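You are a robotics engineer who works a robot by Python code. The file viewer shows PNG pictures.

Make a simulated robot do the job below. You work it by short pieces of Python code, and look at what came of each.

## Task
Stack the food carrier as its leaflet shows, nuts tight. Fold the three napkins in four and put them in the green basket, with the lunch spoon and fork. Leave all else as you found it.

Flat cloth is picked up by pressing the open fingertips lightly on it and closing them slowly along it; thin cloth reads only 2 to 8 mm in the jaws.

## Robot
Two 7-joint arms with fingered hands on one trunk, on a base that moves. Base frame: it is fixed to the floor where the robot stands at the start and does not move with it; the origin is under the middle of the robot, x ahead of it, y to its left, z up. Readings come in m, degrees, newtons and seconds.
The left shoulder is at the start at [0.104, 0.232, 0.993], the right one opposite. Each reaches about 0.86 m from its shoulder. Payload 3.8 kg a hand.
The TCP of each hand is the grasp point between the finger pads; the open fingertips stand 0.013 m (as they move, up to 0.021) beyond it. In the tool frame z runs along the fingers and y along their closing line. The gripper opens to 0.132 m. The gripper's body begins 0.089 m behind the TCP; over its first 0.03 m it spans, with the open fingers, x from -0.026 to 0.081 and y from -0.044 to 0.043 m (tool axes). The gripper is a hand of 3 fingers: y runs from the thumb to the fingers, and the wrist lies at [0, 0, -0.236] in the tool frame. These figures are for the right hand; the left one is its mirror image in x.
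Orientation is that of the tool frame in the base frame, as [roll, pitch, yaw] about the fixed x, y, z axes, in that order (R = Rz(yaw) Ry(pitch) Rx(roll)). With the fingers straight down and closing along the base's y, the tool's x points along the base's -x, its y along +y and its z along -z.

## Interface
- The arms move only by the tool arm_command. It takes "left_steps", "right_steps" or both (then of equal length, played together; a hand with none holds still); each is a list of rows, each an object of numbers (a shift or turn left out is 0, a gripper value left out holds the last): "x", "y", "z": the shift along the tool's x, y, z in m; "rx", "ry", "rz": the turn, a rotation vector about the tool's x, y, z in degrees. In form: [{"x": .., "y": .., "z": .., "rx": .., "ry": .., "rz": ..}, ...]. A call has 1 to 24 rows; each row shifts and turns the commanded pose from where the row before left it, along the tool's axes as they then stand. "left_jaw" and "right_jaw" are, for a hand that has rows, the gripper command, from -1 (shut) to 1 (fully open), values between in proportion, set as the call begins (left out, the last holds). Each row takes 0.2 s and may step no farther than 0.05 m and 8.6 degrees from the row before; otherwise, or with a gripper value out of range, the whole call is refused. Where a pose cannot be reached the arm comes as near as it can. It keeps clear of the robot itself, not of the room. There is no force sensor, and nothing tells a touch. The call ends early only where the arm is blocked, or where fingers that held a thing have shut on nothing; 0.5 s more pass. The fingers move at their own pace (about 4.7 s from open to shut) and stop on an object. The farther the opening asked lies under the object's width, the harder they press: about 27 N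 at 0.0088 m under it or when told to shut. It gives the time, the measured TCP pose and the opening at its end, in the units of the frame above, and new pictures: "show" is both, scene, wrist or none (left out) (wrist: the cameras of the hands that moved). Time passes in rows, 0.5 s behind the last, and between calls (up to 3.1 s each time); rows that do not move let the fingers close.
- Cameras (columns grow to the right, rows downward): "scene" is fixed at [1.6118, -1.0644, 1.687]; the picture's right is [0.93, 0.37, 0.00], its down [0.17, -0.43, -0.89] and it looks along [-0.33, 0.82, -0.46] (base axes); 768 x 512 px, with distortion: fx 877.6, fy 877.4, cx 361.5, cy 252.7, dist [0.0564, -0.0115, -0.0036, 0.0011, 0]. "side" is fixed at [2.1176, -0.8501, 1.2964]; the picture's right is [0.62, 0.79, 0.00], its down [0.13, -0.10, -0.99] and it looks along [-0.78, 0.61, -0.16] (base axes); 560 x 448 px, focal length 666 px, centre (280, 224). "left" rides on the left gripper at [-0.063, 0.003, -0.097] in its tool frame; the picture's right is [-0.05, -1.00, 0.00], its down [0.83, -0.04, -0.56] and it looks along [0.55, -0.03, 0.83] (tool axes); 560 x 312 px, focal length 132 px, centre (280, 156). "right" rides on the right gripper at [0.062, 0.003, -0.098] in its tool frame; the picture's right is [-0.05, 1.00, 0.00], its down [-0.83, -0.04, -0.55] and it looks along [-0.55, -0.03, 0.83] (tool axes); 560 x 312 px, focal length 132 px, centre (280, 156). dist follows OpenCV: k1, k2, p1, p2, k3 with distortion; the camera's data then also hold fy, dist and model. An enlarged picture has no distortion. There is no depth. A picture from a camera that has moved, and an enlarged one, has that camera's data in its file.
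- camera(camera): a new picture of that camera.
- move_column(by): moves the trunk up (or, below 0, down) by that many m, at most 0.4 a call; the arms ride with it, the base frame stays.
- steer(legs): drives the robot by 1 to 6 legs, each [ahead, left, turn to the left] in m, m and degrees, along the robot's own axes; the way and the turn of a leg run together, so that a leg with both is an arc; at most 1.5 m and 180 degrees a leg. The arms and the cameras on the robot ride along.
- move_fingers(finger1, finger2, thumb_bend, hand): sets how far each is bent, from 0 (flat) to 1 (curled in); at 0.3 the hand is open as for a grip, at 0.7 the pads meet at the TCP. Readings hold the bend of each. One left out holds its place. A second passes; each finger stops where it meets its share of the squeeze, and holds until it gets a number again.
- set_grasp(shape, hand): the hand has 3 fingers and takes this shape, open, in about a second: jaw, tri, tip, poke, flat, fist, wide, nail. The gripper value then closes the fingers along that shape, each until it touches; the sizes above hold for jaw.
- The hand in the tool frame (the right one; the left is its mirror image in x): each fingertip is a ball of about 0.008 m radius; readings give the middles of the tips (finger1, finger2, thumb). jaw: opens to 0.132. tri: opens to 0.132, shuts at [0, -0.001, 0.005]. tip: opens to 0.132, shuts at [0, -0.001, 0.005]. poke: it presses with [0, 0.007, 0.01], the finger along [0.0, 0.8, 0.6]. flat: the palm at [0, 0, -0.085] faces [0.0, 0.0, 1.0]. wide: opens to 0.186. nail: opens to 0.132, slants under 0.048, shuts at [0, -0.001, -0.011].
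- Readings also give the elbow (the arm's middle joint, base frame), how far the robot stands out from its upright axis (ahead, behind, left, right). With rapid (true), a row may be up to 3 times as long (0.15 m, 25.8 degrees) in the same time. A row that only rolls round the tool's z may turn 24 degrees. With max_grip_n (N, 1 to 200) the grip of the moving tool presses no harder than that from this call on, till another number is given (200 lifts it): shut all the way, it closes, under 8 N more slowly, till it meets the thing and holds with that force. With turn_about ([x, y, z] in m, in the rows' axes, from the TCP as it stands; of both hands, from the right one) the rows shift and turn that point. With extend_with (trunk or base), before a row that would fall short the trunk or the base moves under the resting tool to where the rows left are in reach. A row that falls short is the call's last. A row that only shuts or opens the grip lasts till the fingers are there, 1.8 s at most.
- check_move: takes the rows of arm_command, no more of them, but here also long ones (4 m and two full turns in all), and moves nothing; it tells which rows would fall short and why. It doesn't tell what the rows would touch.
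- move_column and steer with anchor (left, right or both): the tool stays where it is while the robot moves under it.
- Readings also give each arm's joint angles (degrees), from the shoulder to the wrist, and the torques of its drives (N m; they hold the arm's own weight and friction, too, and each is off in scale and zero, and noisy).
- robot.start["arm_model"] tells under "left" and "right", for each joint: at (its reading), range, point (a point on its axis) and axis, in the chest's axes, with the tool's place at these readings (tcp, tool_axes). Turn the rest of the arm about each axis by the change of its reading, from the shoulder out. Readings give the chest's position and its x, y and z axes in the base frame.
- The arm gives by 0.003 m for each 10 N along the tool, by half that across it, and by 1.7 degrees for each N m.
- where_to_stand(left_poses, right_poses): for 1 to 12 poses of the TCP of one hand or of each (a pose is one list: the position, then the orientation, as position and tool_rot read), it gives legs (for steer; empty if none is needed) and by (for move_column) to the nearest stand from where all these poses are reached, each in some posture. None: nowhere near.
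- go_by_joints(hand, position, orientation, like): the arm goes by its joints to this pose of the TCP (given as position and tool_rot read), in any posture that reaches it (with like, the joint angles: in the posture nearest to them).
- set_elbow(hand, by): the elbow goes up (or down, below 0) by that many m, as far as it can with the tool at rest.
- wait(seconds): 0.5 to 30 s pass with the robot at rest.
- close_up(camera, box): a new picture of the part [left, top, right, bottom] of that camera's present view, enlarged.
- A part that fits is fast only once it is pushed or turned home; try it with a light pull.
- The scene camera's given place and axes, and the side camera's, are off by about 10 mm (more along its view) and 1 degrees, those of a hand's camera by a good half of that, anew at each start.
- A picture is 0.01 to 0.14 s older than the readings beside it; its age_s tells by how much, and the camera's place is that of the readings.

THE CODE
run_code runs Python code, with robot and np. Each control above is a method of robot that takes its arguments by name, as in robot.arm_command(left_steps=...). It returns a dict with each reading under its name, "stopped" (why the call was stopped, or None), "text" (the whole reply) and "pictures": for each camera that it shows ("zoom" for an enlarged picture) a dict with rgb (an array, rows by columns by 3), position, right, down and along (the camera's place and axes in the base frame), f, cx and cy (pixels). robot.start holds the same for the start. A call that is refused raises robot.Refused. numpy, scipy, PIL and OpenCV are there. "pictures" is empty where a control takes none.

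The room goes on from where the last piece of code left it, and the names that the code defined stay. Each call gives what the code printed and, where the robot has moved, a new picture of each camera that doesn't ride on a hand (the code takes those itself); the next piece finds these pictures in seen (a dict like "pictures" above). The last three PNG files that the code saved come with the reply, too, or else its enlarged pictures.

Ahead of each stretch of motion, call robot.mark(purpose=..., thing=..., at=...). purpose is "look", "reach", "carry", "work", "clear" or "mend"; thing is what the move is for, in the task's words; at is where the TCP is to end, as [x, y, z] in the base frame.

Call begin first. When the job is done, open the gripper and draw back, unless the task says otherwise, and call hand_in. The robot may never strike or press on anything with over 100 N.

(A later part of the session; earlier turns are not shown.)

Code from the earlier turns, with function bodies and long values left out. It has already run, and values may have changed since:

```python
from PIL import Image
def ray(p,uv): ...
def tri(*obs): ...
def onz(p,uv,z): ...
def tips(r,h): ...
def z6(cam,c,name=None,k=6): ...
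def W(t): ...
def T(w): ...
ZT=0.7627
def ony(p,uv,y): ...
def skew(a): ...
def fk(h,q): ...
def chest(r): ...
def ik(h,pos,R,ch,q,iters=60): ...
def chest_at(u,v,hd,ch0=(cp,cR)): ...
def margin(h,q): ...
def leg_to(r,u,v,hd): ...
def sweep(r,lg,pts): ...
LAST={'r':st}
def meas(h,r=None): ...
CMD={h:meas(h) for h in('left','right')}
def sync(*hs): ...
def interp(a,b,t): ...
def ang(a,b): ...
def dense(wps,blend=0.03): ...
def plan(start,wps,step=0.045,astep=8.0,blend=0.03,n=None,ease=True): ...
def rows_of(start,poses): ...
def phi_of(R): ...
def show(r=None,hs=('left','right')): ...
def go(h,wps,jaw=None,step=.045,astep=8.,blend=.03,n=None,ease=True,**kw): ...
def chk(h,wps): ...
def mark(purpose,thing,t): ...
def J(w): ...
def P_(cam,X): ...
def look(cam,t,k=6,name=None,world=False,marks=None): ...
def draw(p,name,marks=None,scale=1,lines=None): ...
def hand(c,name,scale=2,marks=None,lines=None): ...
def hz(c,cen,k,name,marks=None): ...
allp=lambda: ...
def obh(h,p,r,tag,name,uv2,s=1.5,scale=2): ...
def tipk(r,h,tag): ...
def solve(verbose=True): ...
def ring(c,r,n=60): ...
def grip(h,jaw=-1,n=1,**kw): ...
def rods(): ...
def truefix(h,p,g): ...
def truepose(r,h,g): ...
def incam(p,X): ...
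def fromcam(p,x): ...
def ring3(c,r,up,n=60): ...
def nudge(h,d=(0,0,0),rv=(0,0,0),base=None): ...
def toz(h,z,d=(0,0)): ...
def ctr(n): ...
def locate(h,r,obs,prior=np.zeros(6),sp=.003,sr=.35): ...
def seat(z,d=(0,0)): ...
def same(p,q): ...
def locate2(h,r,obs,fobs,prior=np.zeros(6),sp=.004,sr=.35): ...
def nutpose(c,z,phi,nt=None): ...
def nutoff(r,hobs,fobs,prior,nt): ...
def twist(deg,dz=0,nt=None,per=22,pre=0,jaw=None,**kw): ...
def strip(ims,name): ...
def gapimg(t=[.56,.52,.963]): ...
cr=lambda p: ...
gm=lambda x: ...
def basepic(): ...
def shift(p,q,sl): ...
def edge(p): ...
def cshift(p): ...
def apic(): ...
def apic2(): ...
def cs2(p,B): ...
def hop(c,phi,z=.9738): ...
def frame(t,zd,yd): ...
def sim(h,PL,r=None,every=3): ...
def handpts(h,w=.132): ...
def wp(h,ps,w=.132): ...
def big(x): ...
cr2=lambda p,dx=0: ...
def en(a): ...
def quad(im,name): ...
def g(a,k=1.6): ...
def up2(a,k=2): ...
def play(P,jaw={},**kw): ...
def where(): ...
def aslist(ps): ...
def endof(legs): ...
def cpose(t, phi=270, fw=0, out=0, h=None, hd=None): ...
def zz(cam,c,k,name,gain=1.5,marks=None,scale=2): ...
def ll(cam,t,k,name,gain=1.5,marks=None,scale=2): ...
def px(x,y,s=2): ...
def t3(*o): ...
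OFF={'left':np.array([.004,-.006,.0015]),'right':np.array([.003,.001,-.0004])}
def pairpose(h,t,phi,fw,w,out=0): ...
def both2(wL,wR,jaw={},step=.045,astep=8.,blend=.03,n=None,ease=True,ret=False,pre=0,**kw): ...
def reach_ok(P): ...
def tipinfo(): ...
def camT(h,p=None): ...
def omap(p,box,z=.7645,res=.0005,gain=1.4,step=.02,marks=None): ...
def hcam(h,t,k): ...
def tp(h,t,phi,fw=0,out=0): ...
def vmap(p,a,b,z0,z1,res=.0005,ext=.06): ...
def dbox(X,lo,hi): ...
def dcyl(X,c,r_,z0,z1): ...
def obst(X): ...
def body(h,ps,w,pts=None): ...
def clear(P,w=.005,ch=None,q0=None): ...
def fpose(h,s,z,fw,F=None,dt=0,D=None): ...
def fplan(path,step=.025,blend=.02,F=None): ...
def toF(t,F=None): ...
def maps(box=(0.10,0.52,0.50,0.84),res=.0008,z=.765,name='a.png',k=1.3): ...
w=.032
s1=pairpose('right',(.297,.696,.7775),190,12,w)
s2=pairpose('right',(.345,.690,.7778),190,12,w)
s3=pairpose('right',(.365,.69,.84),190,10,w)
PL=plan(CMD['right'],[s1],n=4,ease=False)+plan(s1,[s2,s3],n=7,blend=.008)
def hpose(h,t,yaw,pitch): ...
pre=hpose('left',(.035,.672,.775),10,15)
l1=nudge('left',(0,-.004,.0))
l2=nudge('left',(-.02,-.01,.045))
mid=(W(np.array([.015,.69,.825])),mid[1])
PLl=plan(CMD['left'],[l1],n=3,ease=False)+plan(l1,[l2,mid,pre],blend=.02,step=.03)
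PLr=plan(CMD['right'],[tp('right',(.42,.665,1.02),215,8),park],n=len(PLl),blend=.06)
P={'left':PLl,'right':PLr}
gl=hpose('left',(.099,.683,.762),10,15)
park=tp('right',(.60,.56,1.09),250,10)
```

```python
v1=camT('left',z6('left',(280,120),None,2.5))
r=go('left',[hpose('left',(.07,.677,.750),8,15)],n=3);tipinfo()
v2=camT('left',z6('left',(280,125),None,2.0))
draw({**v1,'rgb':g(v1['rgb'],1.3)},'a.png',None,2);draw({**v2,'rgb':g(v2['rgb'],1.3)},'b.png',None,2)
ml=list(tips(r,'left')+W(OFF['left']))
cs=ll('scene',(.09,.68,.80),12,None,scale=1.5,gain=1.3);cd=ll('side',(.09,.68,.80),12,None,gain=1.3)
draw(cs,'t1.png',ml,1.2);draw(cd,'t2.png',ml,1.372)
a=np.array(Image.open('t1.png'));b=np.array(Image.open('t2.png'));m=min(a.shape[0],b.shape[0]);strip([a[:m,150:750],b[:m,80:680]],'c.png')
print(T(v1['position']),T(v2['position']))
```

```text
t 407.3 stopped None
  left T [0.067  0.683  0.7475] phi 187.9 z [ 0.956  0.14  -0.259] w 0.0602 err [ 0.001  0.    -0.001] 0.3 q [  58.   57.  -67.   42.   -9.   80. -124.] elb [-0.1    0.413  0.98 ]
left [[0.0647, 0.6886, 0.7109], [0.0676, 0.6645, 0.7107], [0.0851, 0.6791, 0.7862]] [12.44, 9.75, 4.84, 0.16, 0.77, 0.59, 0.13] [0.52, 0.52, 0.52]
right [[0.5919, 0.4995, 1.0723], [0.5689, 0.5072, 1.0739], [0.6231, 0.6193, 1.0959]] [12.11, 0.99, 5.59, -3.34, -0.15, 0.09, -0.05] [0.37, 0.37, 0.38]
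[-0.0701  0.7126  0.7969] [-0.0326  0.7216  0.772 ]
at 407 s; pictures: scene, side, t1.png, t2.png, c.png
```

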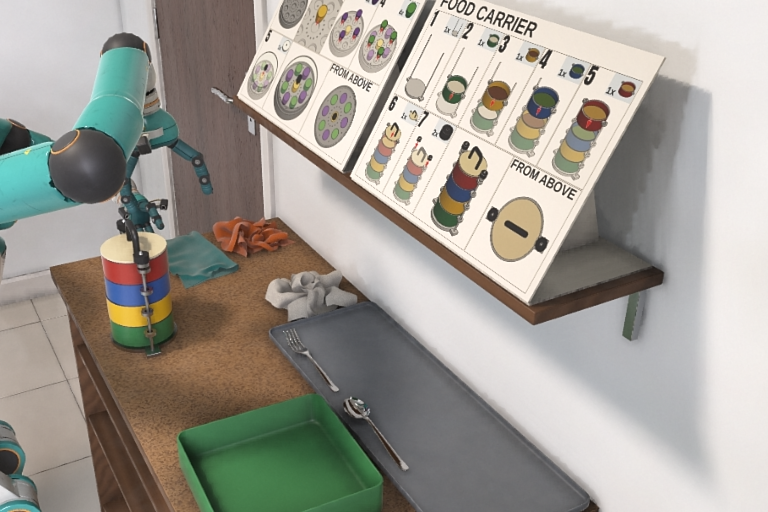

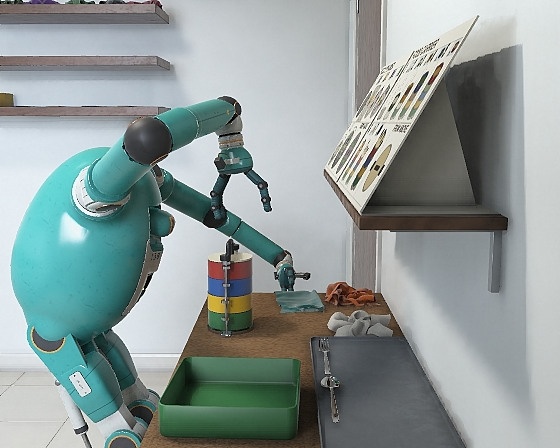

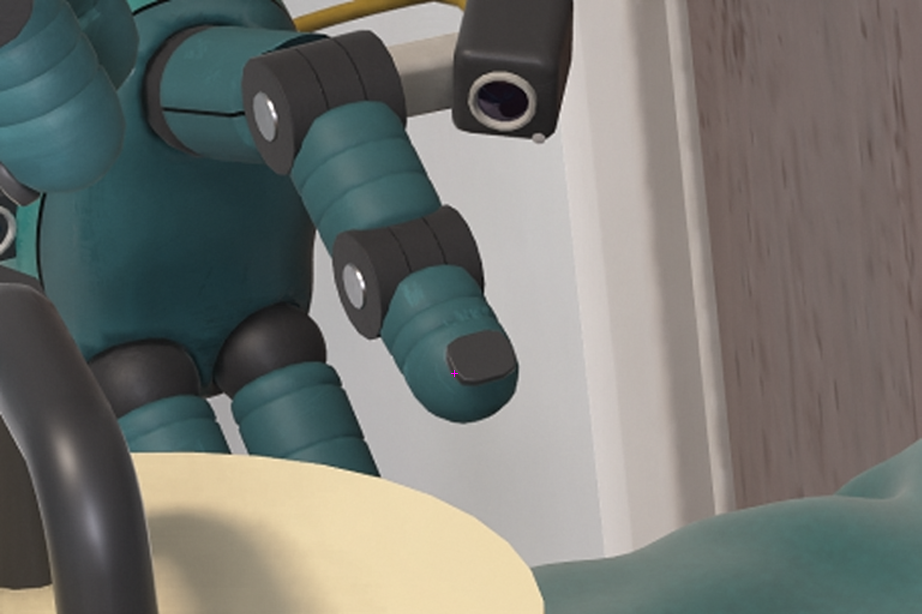

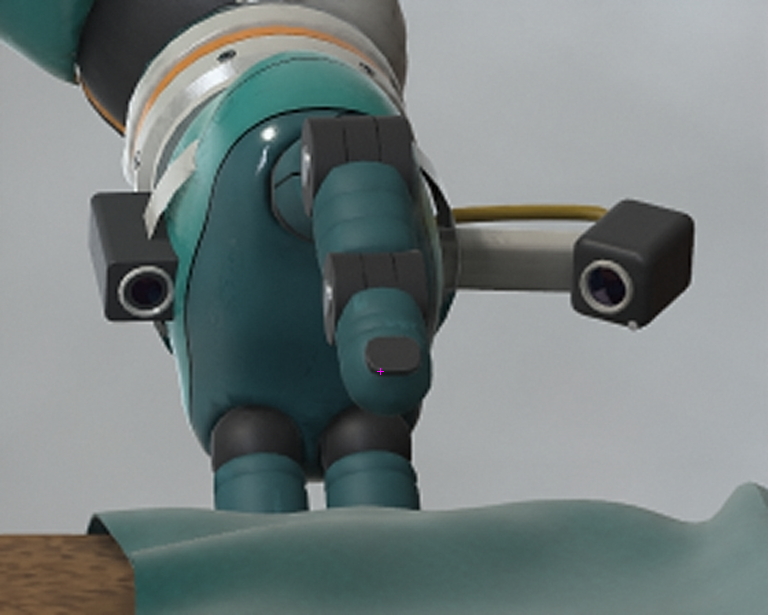

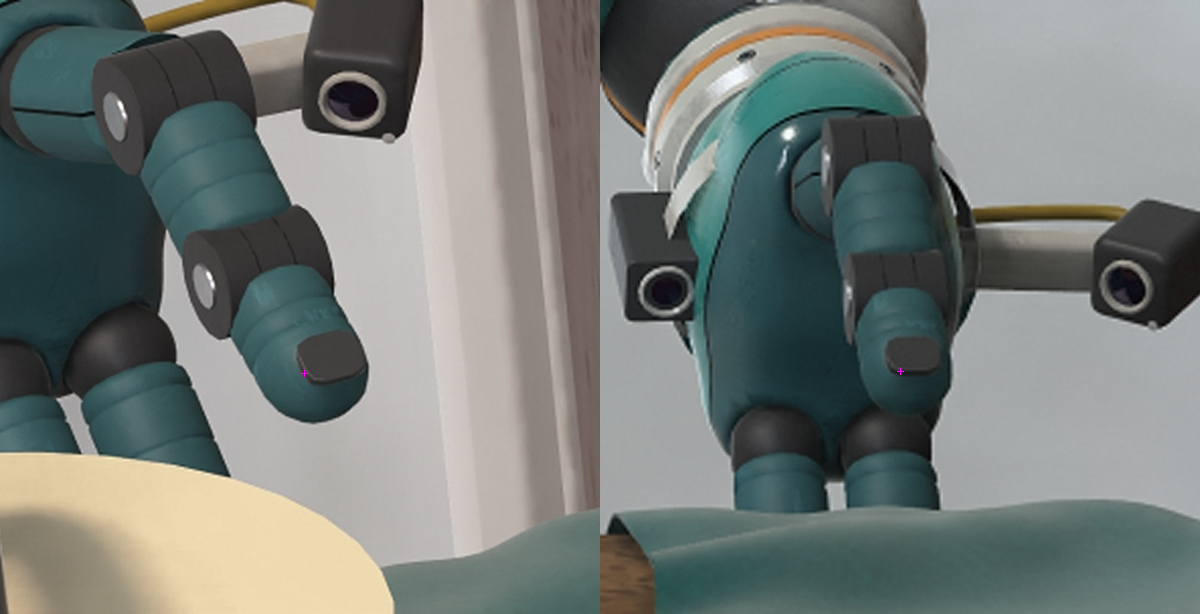

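```python
X,e=tri((cs,px(463,368,1.2)),(cd,px(386,369,1.372)));print(T(X),T(ml[2]),e)
draw({**v1,'rgb':g(v1['rgb'],1.3)},'a.png',None,2);draw({**v2,'rgb':g(v2['rgb'],1.3)},'b.png',None,2)
# the counter's left edge in the fixed cameras
print(T(onz(cd,px(40,536,1.372),ZT)))
```

```text
[0.0854 0.6804 0.7868] [0.0851 0.6791 0.7862] [0.0002, 0.0002]
[0.123  0.6137 0.7627]
at 407 s; pictures: a.png, b.png
```

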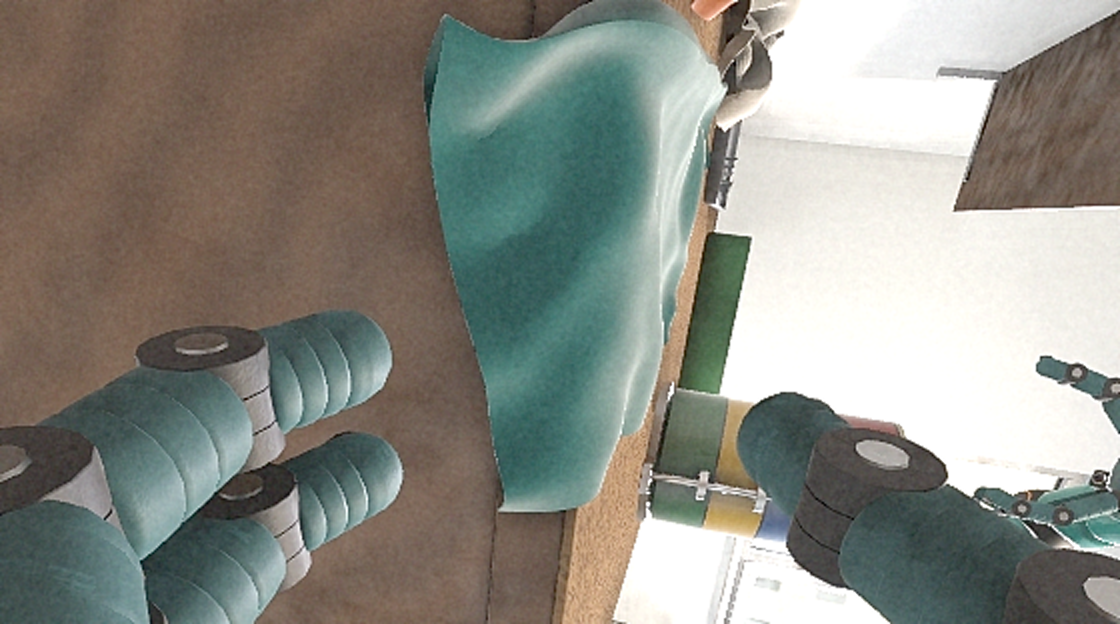

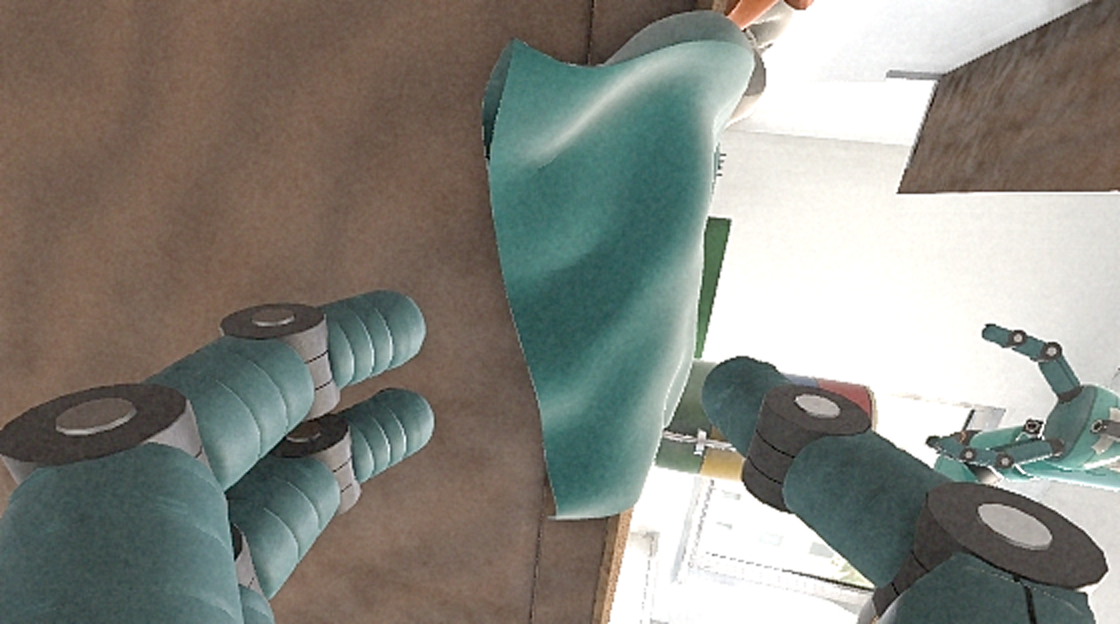

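```python
print('front corner');t3((v1,px(505,510)),(v2,px(556,516)))
print('back corner');t3((v1,px(446,15)),(v2,px(515,40)))
def onu(p,uv,u):
    o,d=ray(p,uv);o=T(o);d=T(d);return o+d*(u-o[0])/d[0]
def curve(A,B,us,name):
    for u in us:
        a=np.array([onu(v1,px(*q),u) for q in A]);b=np.array([onu(v2,px(*q),u) for q in B])
        o=np.argsort(b[:,1]);dz=a[:,2]-np.interp(a[:,1],b[o,1],b[o,2]);print(name,u,'v',a[:,1].round(3),'z',a[:,2].round(3),'dz',dz.round(4))
curve([(437,190),(452,270),(470,335),(487,400),(497,460)],[(490,160),(497,240),(512,310),(530,375),(543,430),(556,516)],[.09,.10,.11,.12],'edge')
curve([(497,520),(488,610)],[(543,500),(531,615)],[.11,.115,.12,.125],'seam')
curve([(566,520),(556,610)],[(612,520),(595,615)],[.11,.115,.12,.125],'top')
```

```text
front corner
[0.1096 0.6215 0.7425] [0.0007, 0.0007]
back corner
[0.0657 0.7407 0.7375] [0.0001, 0.0001]
edge 0.09 v [0.711 0.693 0.678 0.662 0.645] z [0.726 0.73  0.735 0.741 0.745] dz [-0.0006 -0.0007 -0.0007 -0.0003 -0.0003]
edge 0.1 v [0.711 0.692 0.676 0.659 0.641] z [0.721 0.726 0.732 0.737 0.741] dz [-0.0012 -0.0012 -0.0011 -0.0008 -0.0009]
edge 0.11 v [0.711 0.691 0.674 0.655 0.637] z [0.717 0.722 0.728 0.734 0.738] dz [-0.0018 -0.0017 -0.0015 -0.0013 -0.0015]
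edge 0.12 v [0.711 0.69  0.672 0.652 0.633] z [0.712 0.717 0.724 0.73  0.735] dz [-0.0024 -0.0022 -0.0019 -0.0017 -0.0021]
seam 0.11 v [0.617 0.582] z [0.739 0.738] dz [0.0013 0.0007]
seam 0.115 v [0.614 0.578] z [0.738 0.737] dz [0.0009 0.0003]
seam 0.12 v [0.611 0.575] z [0.736 0.735] dz [ 0.0005 -0.0002]
seam 0.125 v [0.609 0.571] z [0.735 0.733] dz [ 0.0001 -0.0006]
top 0.11 v [0.622 0.588] z [0.762 0.762] dz [0.0003 0.0009]
top 0.115 v [0.619 0.585] z [0.761 0.761] dz [-0.0004  0.0003]
top 0.12 v [0.617 0.581] z [0.76 0.76] dz [-0.001  -0.0003]
top 0.125 v [0.614 0.578] z [0.759 0.759] dz [-0.0016 -0.001 ]
at 407 s; pictures: none, as the robot has not moved
```

```python
ga=hpose('left',(.109,.681,.753),8,15);gb=hpose('left',(.100,.680,.765),8,15)
r=go('left',[ga],n=3);tipinfo()
r=play({'left':plan(ga,[gb],n=8,ease=False)+[gb]},{'left':-1});tipinfo()
zl=zz('left',(280,130),2,'a.png',gain=1.3);cs=ll('scene',(.14,.69,.78),7,'b.png',scale=1.5,gain=1.3);cd=ll('side',(.14,.69,.78),7,'c.png',gain=1.3)
```

```text
t 408.2 stopped None
  left T [0.106  0.687  0.7506] phi 188.3 z [ 0.956  0.139 -0.259] w 0.0602 err [ 0.001   0.     -0.0009] 0.3 q [  58.   58.  -66.   51.  -10.   72. -122.] elb [-0.104  0.409  0.983]
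left [[0.1037, 0.6926, 0.714], [0.1067, 0.6684, 0.7138], [0.1241, 0.6832, 0.7893]] [12.13, 9.63, 5.74, 0.23, 0.82, 0.65, 0.12] [0.52, 0.52, 0.52]
right [[0.592, 0.4996, 1.0722], [0.569, 0.5073, 1.0738], [0.6233, 0.6194, 1.0958]] [12.02, 1.15, 5.28, -3.48, -0.1, 0.06, -0.07] [0.37, 0.37, 0.38]
t 410.5 stopped None
  left T [0.0961 0.6855 0.7631] phi 188.3 z [ 0.956  0.139 -0.259] w 0.0 err [ 0.0001 -0.0005 -0.0004] 0.3 q [  59.   60.  -68.   52.   -8.   73. -122.] elb [-0.111  0.408  0.995]
left [[0.1026, 0.6921, 0.7541], [0.1057, 0.6683, 0.7545], [0.1061, 0.6805, 0.7692]] [12.68, 9.35, 5.38, -0.08, 0.82, 0.69, 0.08] [0.69, 0.69, 0.7]
right [[0.5919, 0.4995, 1.0722], [0.569, 0.5072, 1.0738], [0.6232, 0.6194, 1.0958]] [12.13, 1.13, 5.3, -3.65, -0.08, 0.03, -0.03] [0.37, 0.37, 0.38]
at 411 s; pictures: scene, side, a.png, b.png, c.png
```

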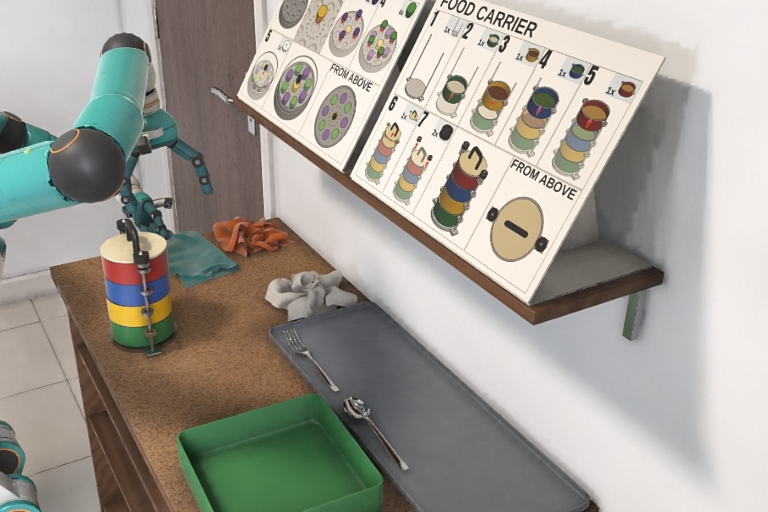

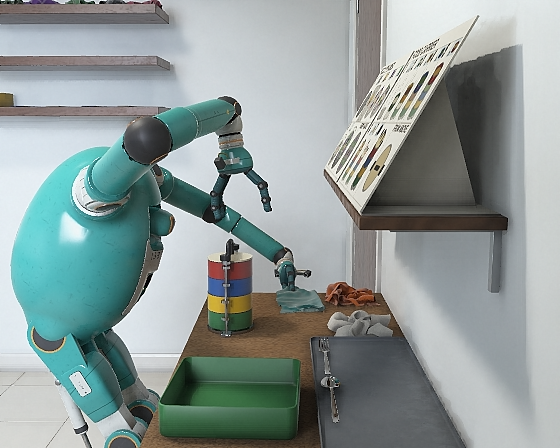

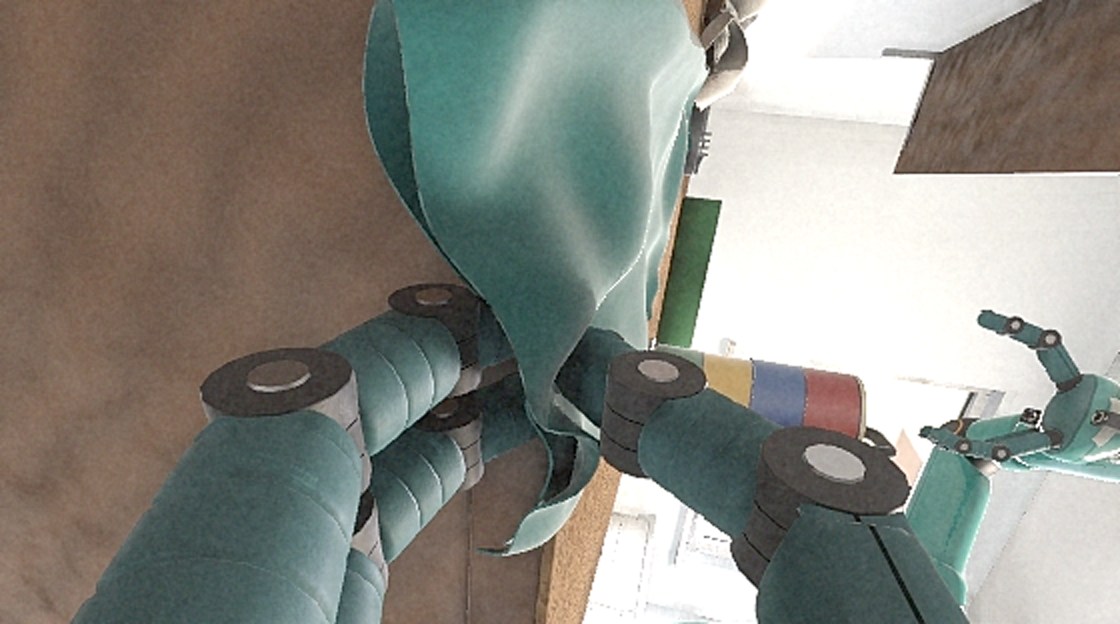

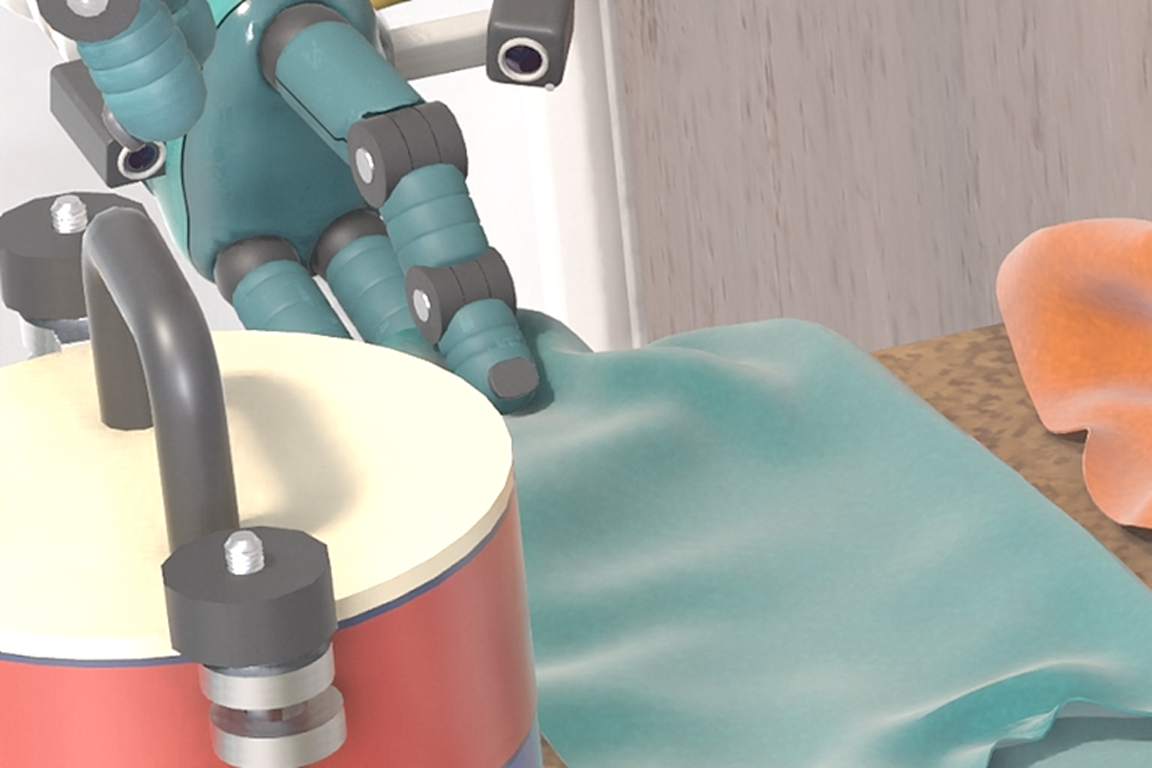

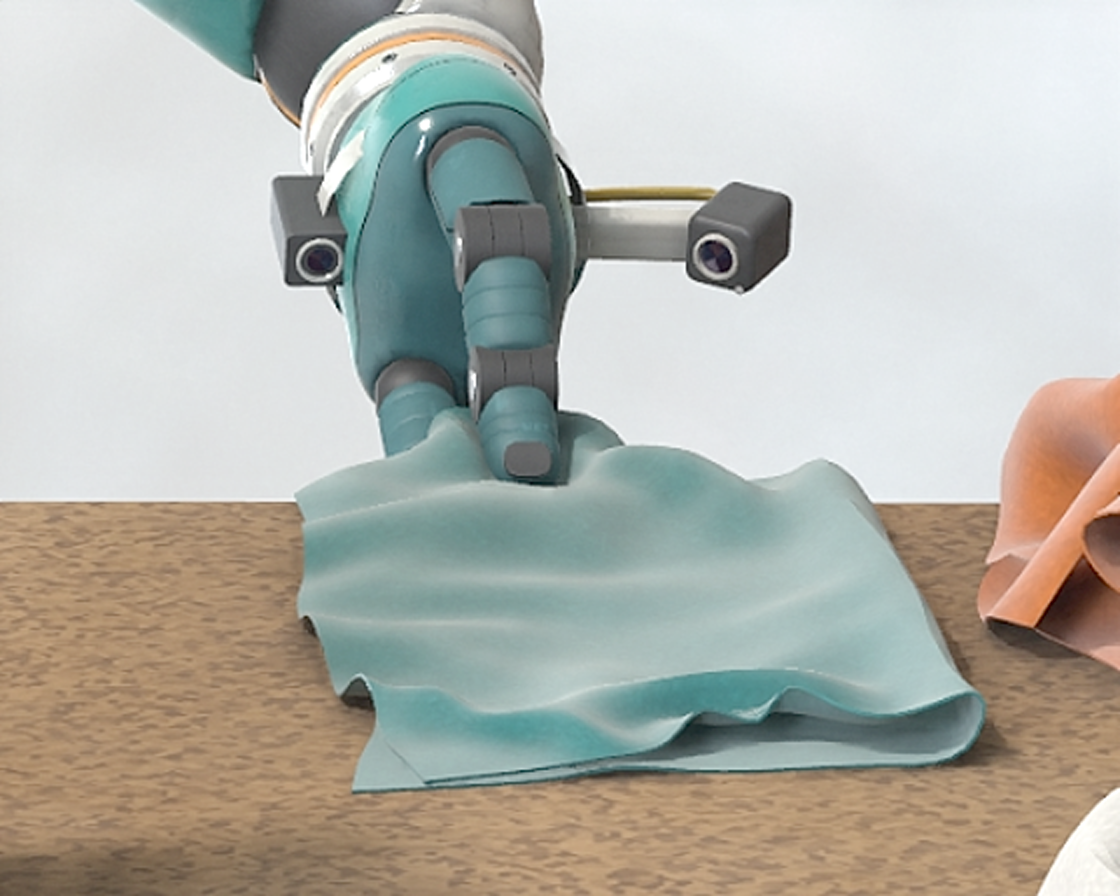

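```python
wL=[hpose('left',(.115,.682,.80),8,24),hpose('left',(.19,.688,.93),10,58),tp('left',(.27,.68,1.03),215,8),tp('left',(.30,.665,1.10),270,10)]
PL=plan(CMD['left'],wL,step=.03,astep=7.5,blend=.05);print(len(PL))
P={'left':PL};clear(P)
if reach_ok(P):
    mark('carry','teal napkin',(.957,.56,.79))
    r=play(P);tipinfo()
    zl=zz('left',(280,130),1.8,'a.png',gain=1.3);cs=ll('scene',(.30,.67,.97),4,'b.png',scale=1.5,gain=1.3);cd=ll('side',(.30,.67,.98),4,'c.png',gain=1.3)
```

```text
19
left {} ik 0.0002 q [60, 49, -111, 60, -63, 45, -119] [152, 80, -69, 101, -10, 74, 60]
t 415.5 stopped None
  left T [0.2966 0.6712 1.0977] phi 270.3 z [-0.004  0.175 -0.984] w 0.0 err [ 0.0006  0.0002 -0.0008] 0.4 q [ 151.   50. -110.   91.  -56.   75.   61.] elb [0.055 0.457 1.364]
left [[0.2886, 0.6596, 1.0908], [0.3119, 0.6612, 1.0928], [0.3006, 0.6704, 1.0947]] [15.2, 2.44, 5.12, -3.67, -0.15, 0.02, 0.15] [0.7, 0.71, 0.7]
right [[0.5922, 0.4996, 1.0721], [0.5692, 0.5073, 1.0737], [0.6234, 0.6194, 1.0957]] [12.47, 0.85, 5.49, -3.32, -0.08, 0.1, -0.06] [0.37, 0.37, 0.38]
at 416 s; pictures: scene, side, a.png, b.png, c.png
```

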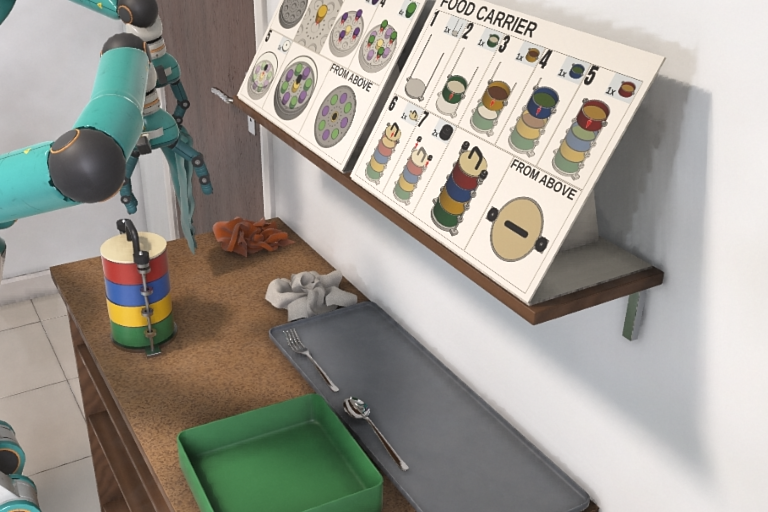

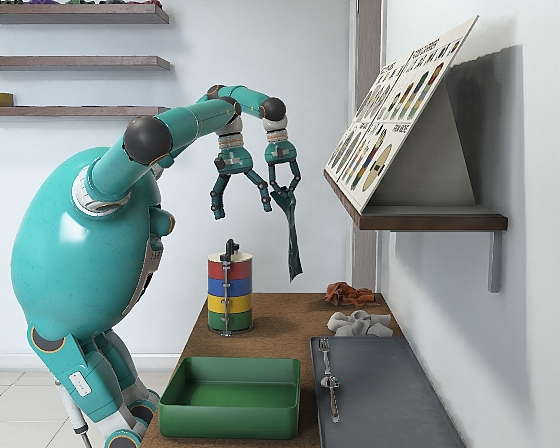

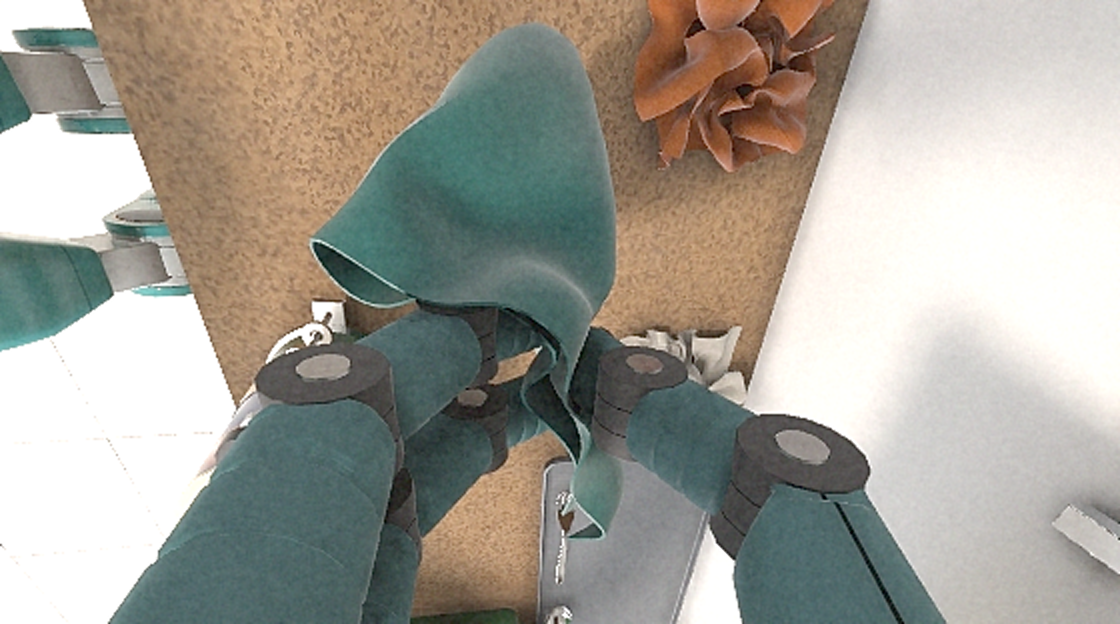

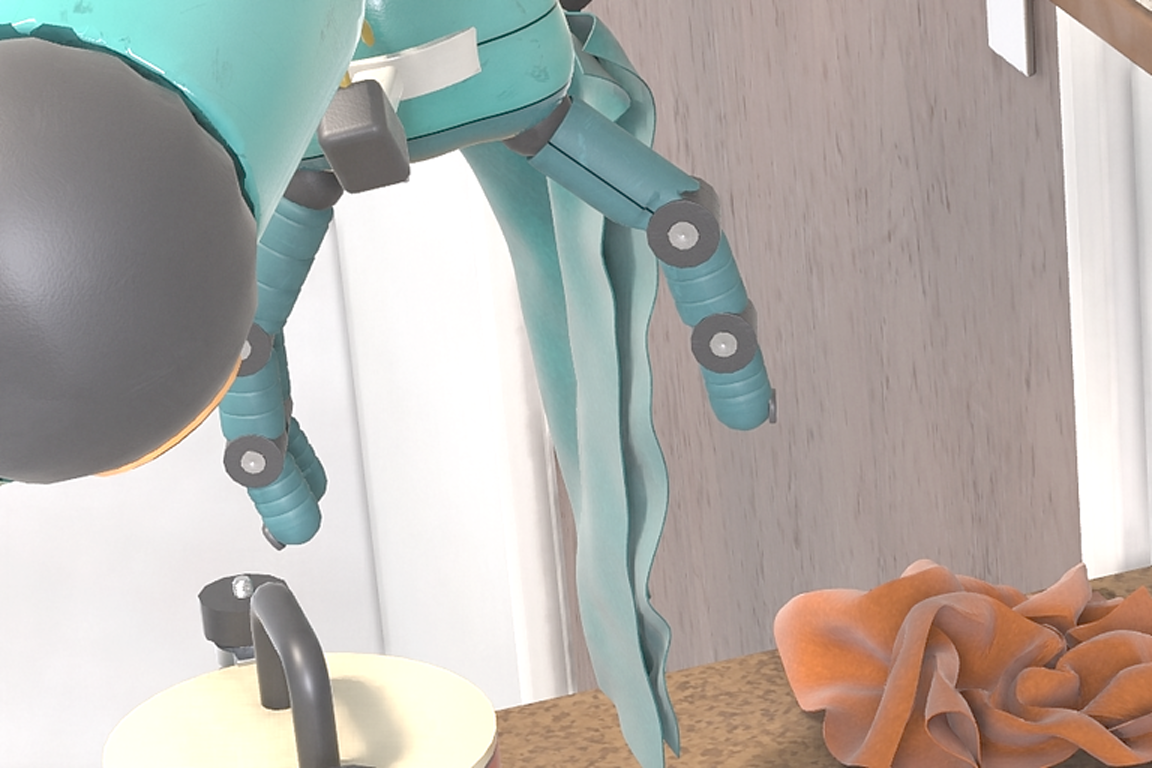

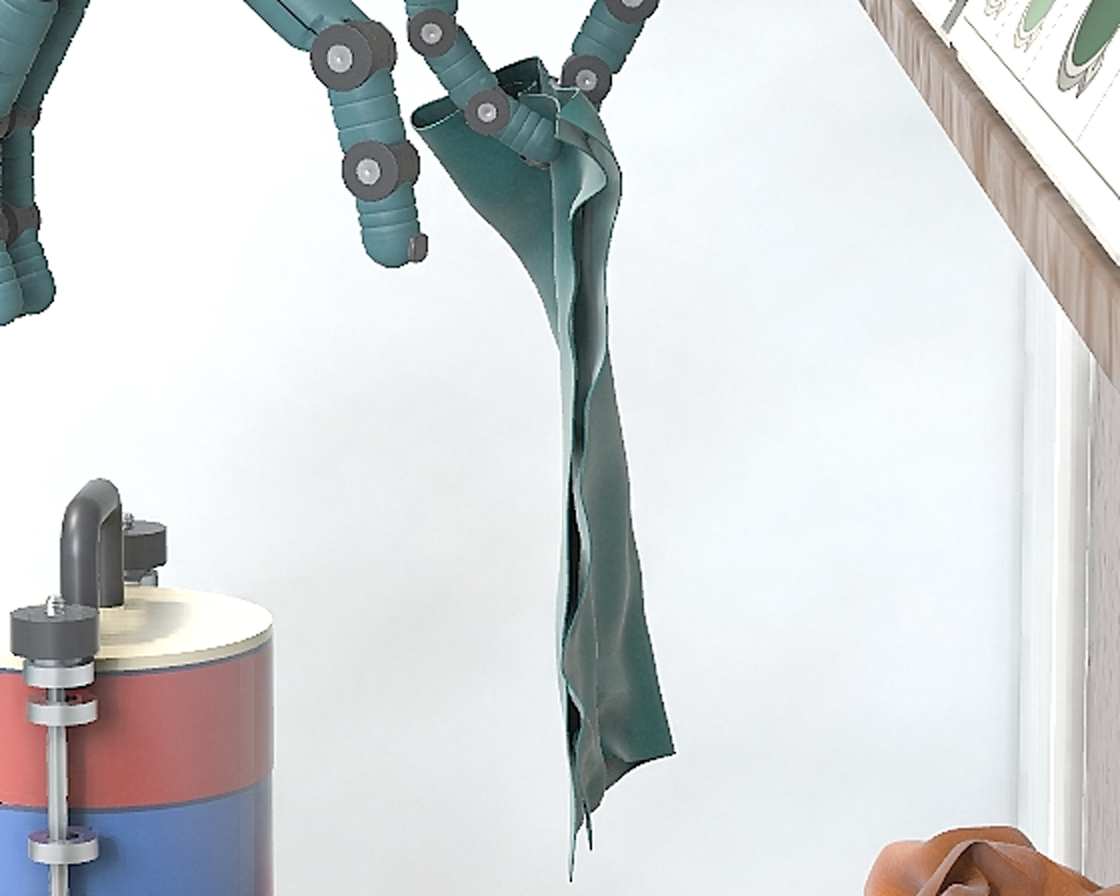

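```python
cs_=ll('scene',(.32,.67,.90),5,None)
print(onu(cd,px(572,880),.36).round(3),onu(cd,px(590,848),.36).round(3),onu(cd,px(675,752),.24).round(3))
u,v,hd=where()
mark('carry','teal napkin',(.957,.56,.79))
r=robot.steer(legs=[leg_to(LAST['r'],.90,.158,90)]);LAST['r']=r;sync();print(r['stopped'],where());show(r)
hand('left','a.png');hand('right','b.png')
cd=ll('side',(.87,.64,.94),2.5,'c.png',gain=1.3)
```

```text
[0.36  0.674 0.837] [0.36  0.681 0.849] [0.24  0.713 0.855]
None (np.float64(0.8912912521314391), np.float64(0.16302611408596954), 90.7)
t 421.7 stopped None
  left T [0.8313 0.6731 1.0976] phi 270.1 z [-0.004  0.175 -0.984] w 0.0 err [0. 0. 0.] 0.0 q [ 151.   50. -110.   91.  -57.   75.   61.] elb [0.589 0.459 1.363]
  right T [1.1329 0.5612 1.0894] phi 249.9 z [ 0.059  0.161 -0.985] w 0.1075 err [0. 0. 0.] 0.0 q [122.  87. -69. 125. 111. -99. -92.] elb [1.381 0.395 1.261]
at 422 s; pictures: scene, side, a.png, b.png, c.png
```

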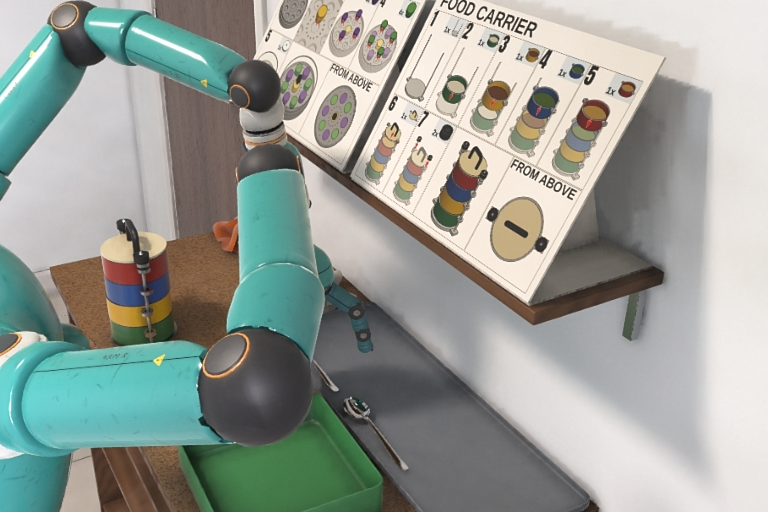

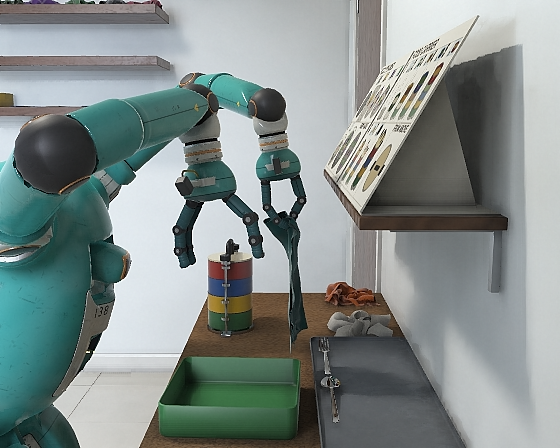

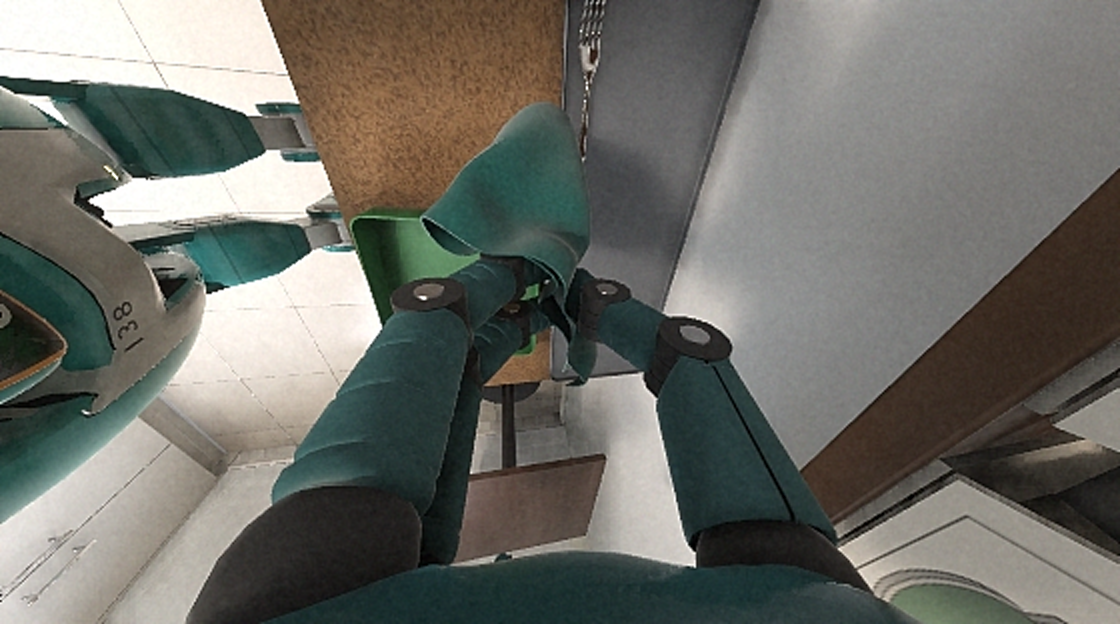

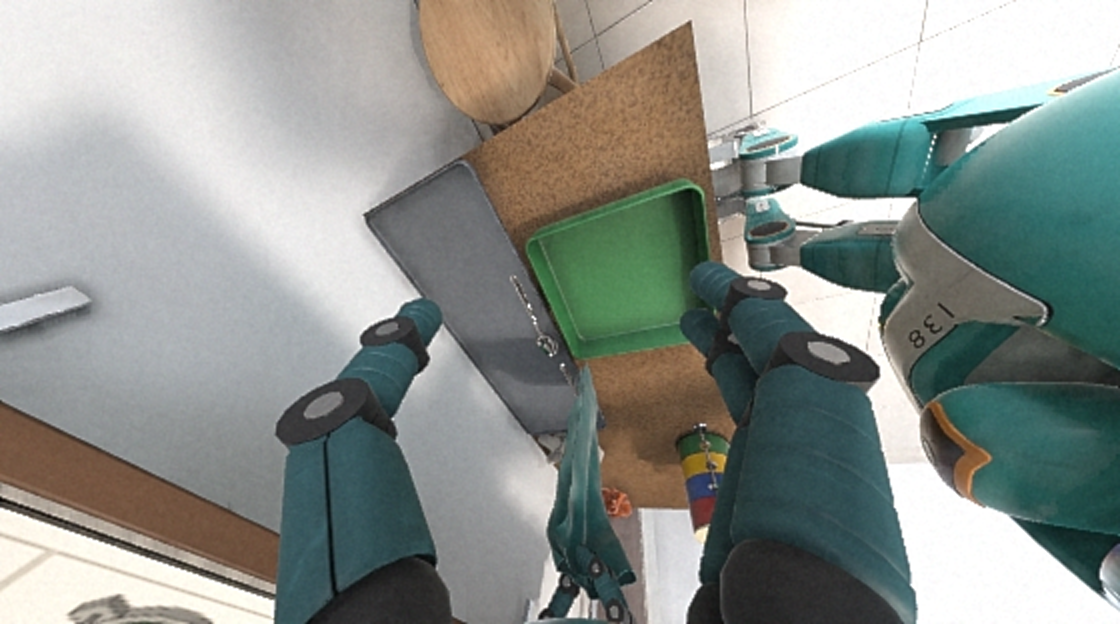

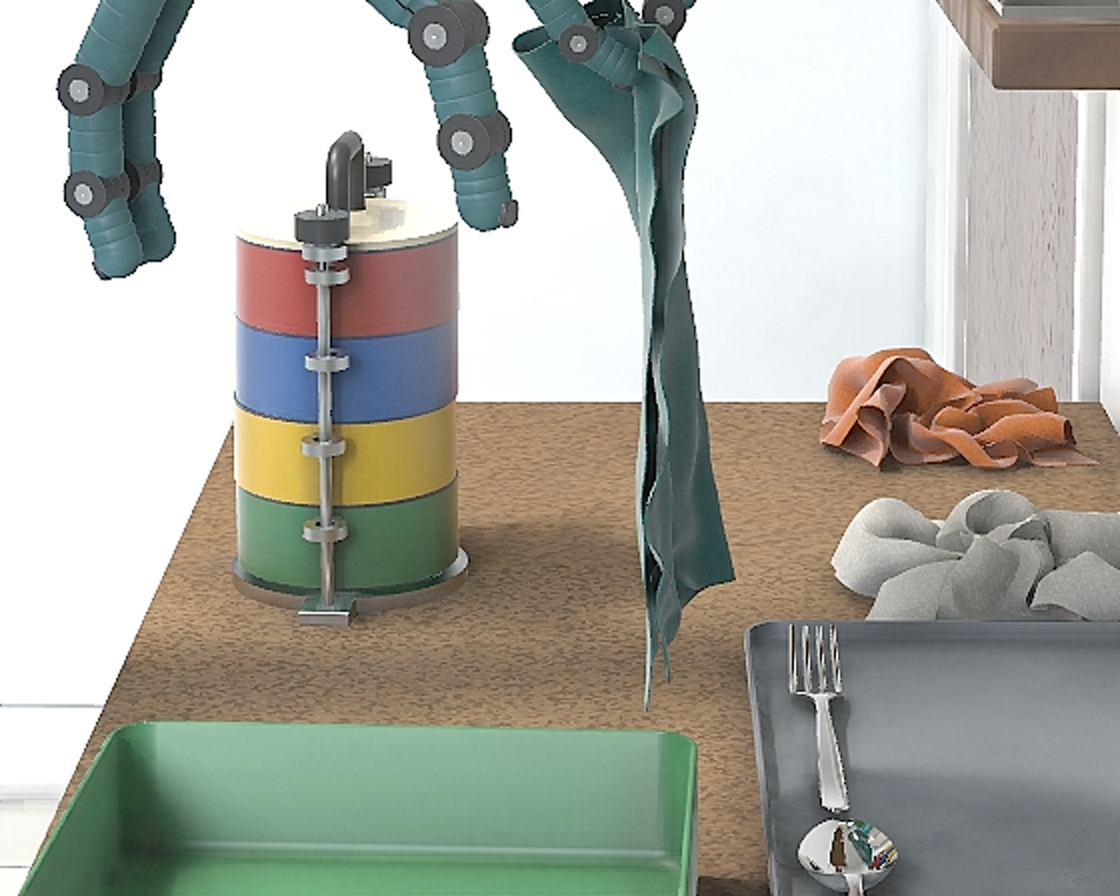

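```python
c=hcam('right',(.97,.58,.80),2.2)
bx=(0.80,1.16,0.41,0.76)
Image.fromarray(np.concatenate([omap(c,bx,.823,.0006,1.2,.02),omap(c,bx,.766,.0006,1.2,.02)],1)).save('a.png')
c2=hcam('right',(.84,.68,.85),5);draw({**c2,'rgb':g(c2['rgb'],1.4)},'b.png',None,2)
cd=ll('side',(.86,.68,.86),7,'c.png',gain=1.3)
```

```text
at 424 s; pictures: a.png, b.png, c.png
```

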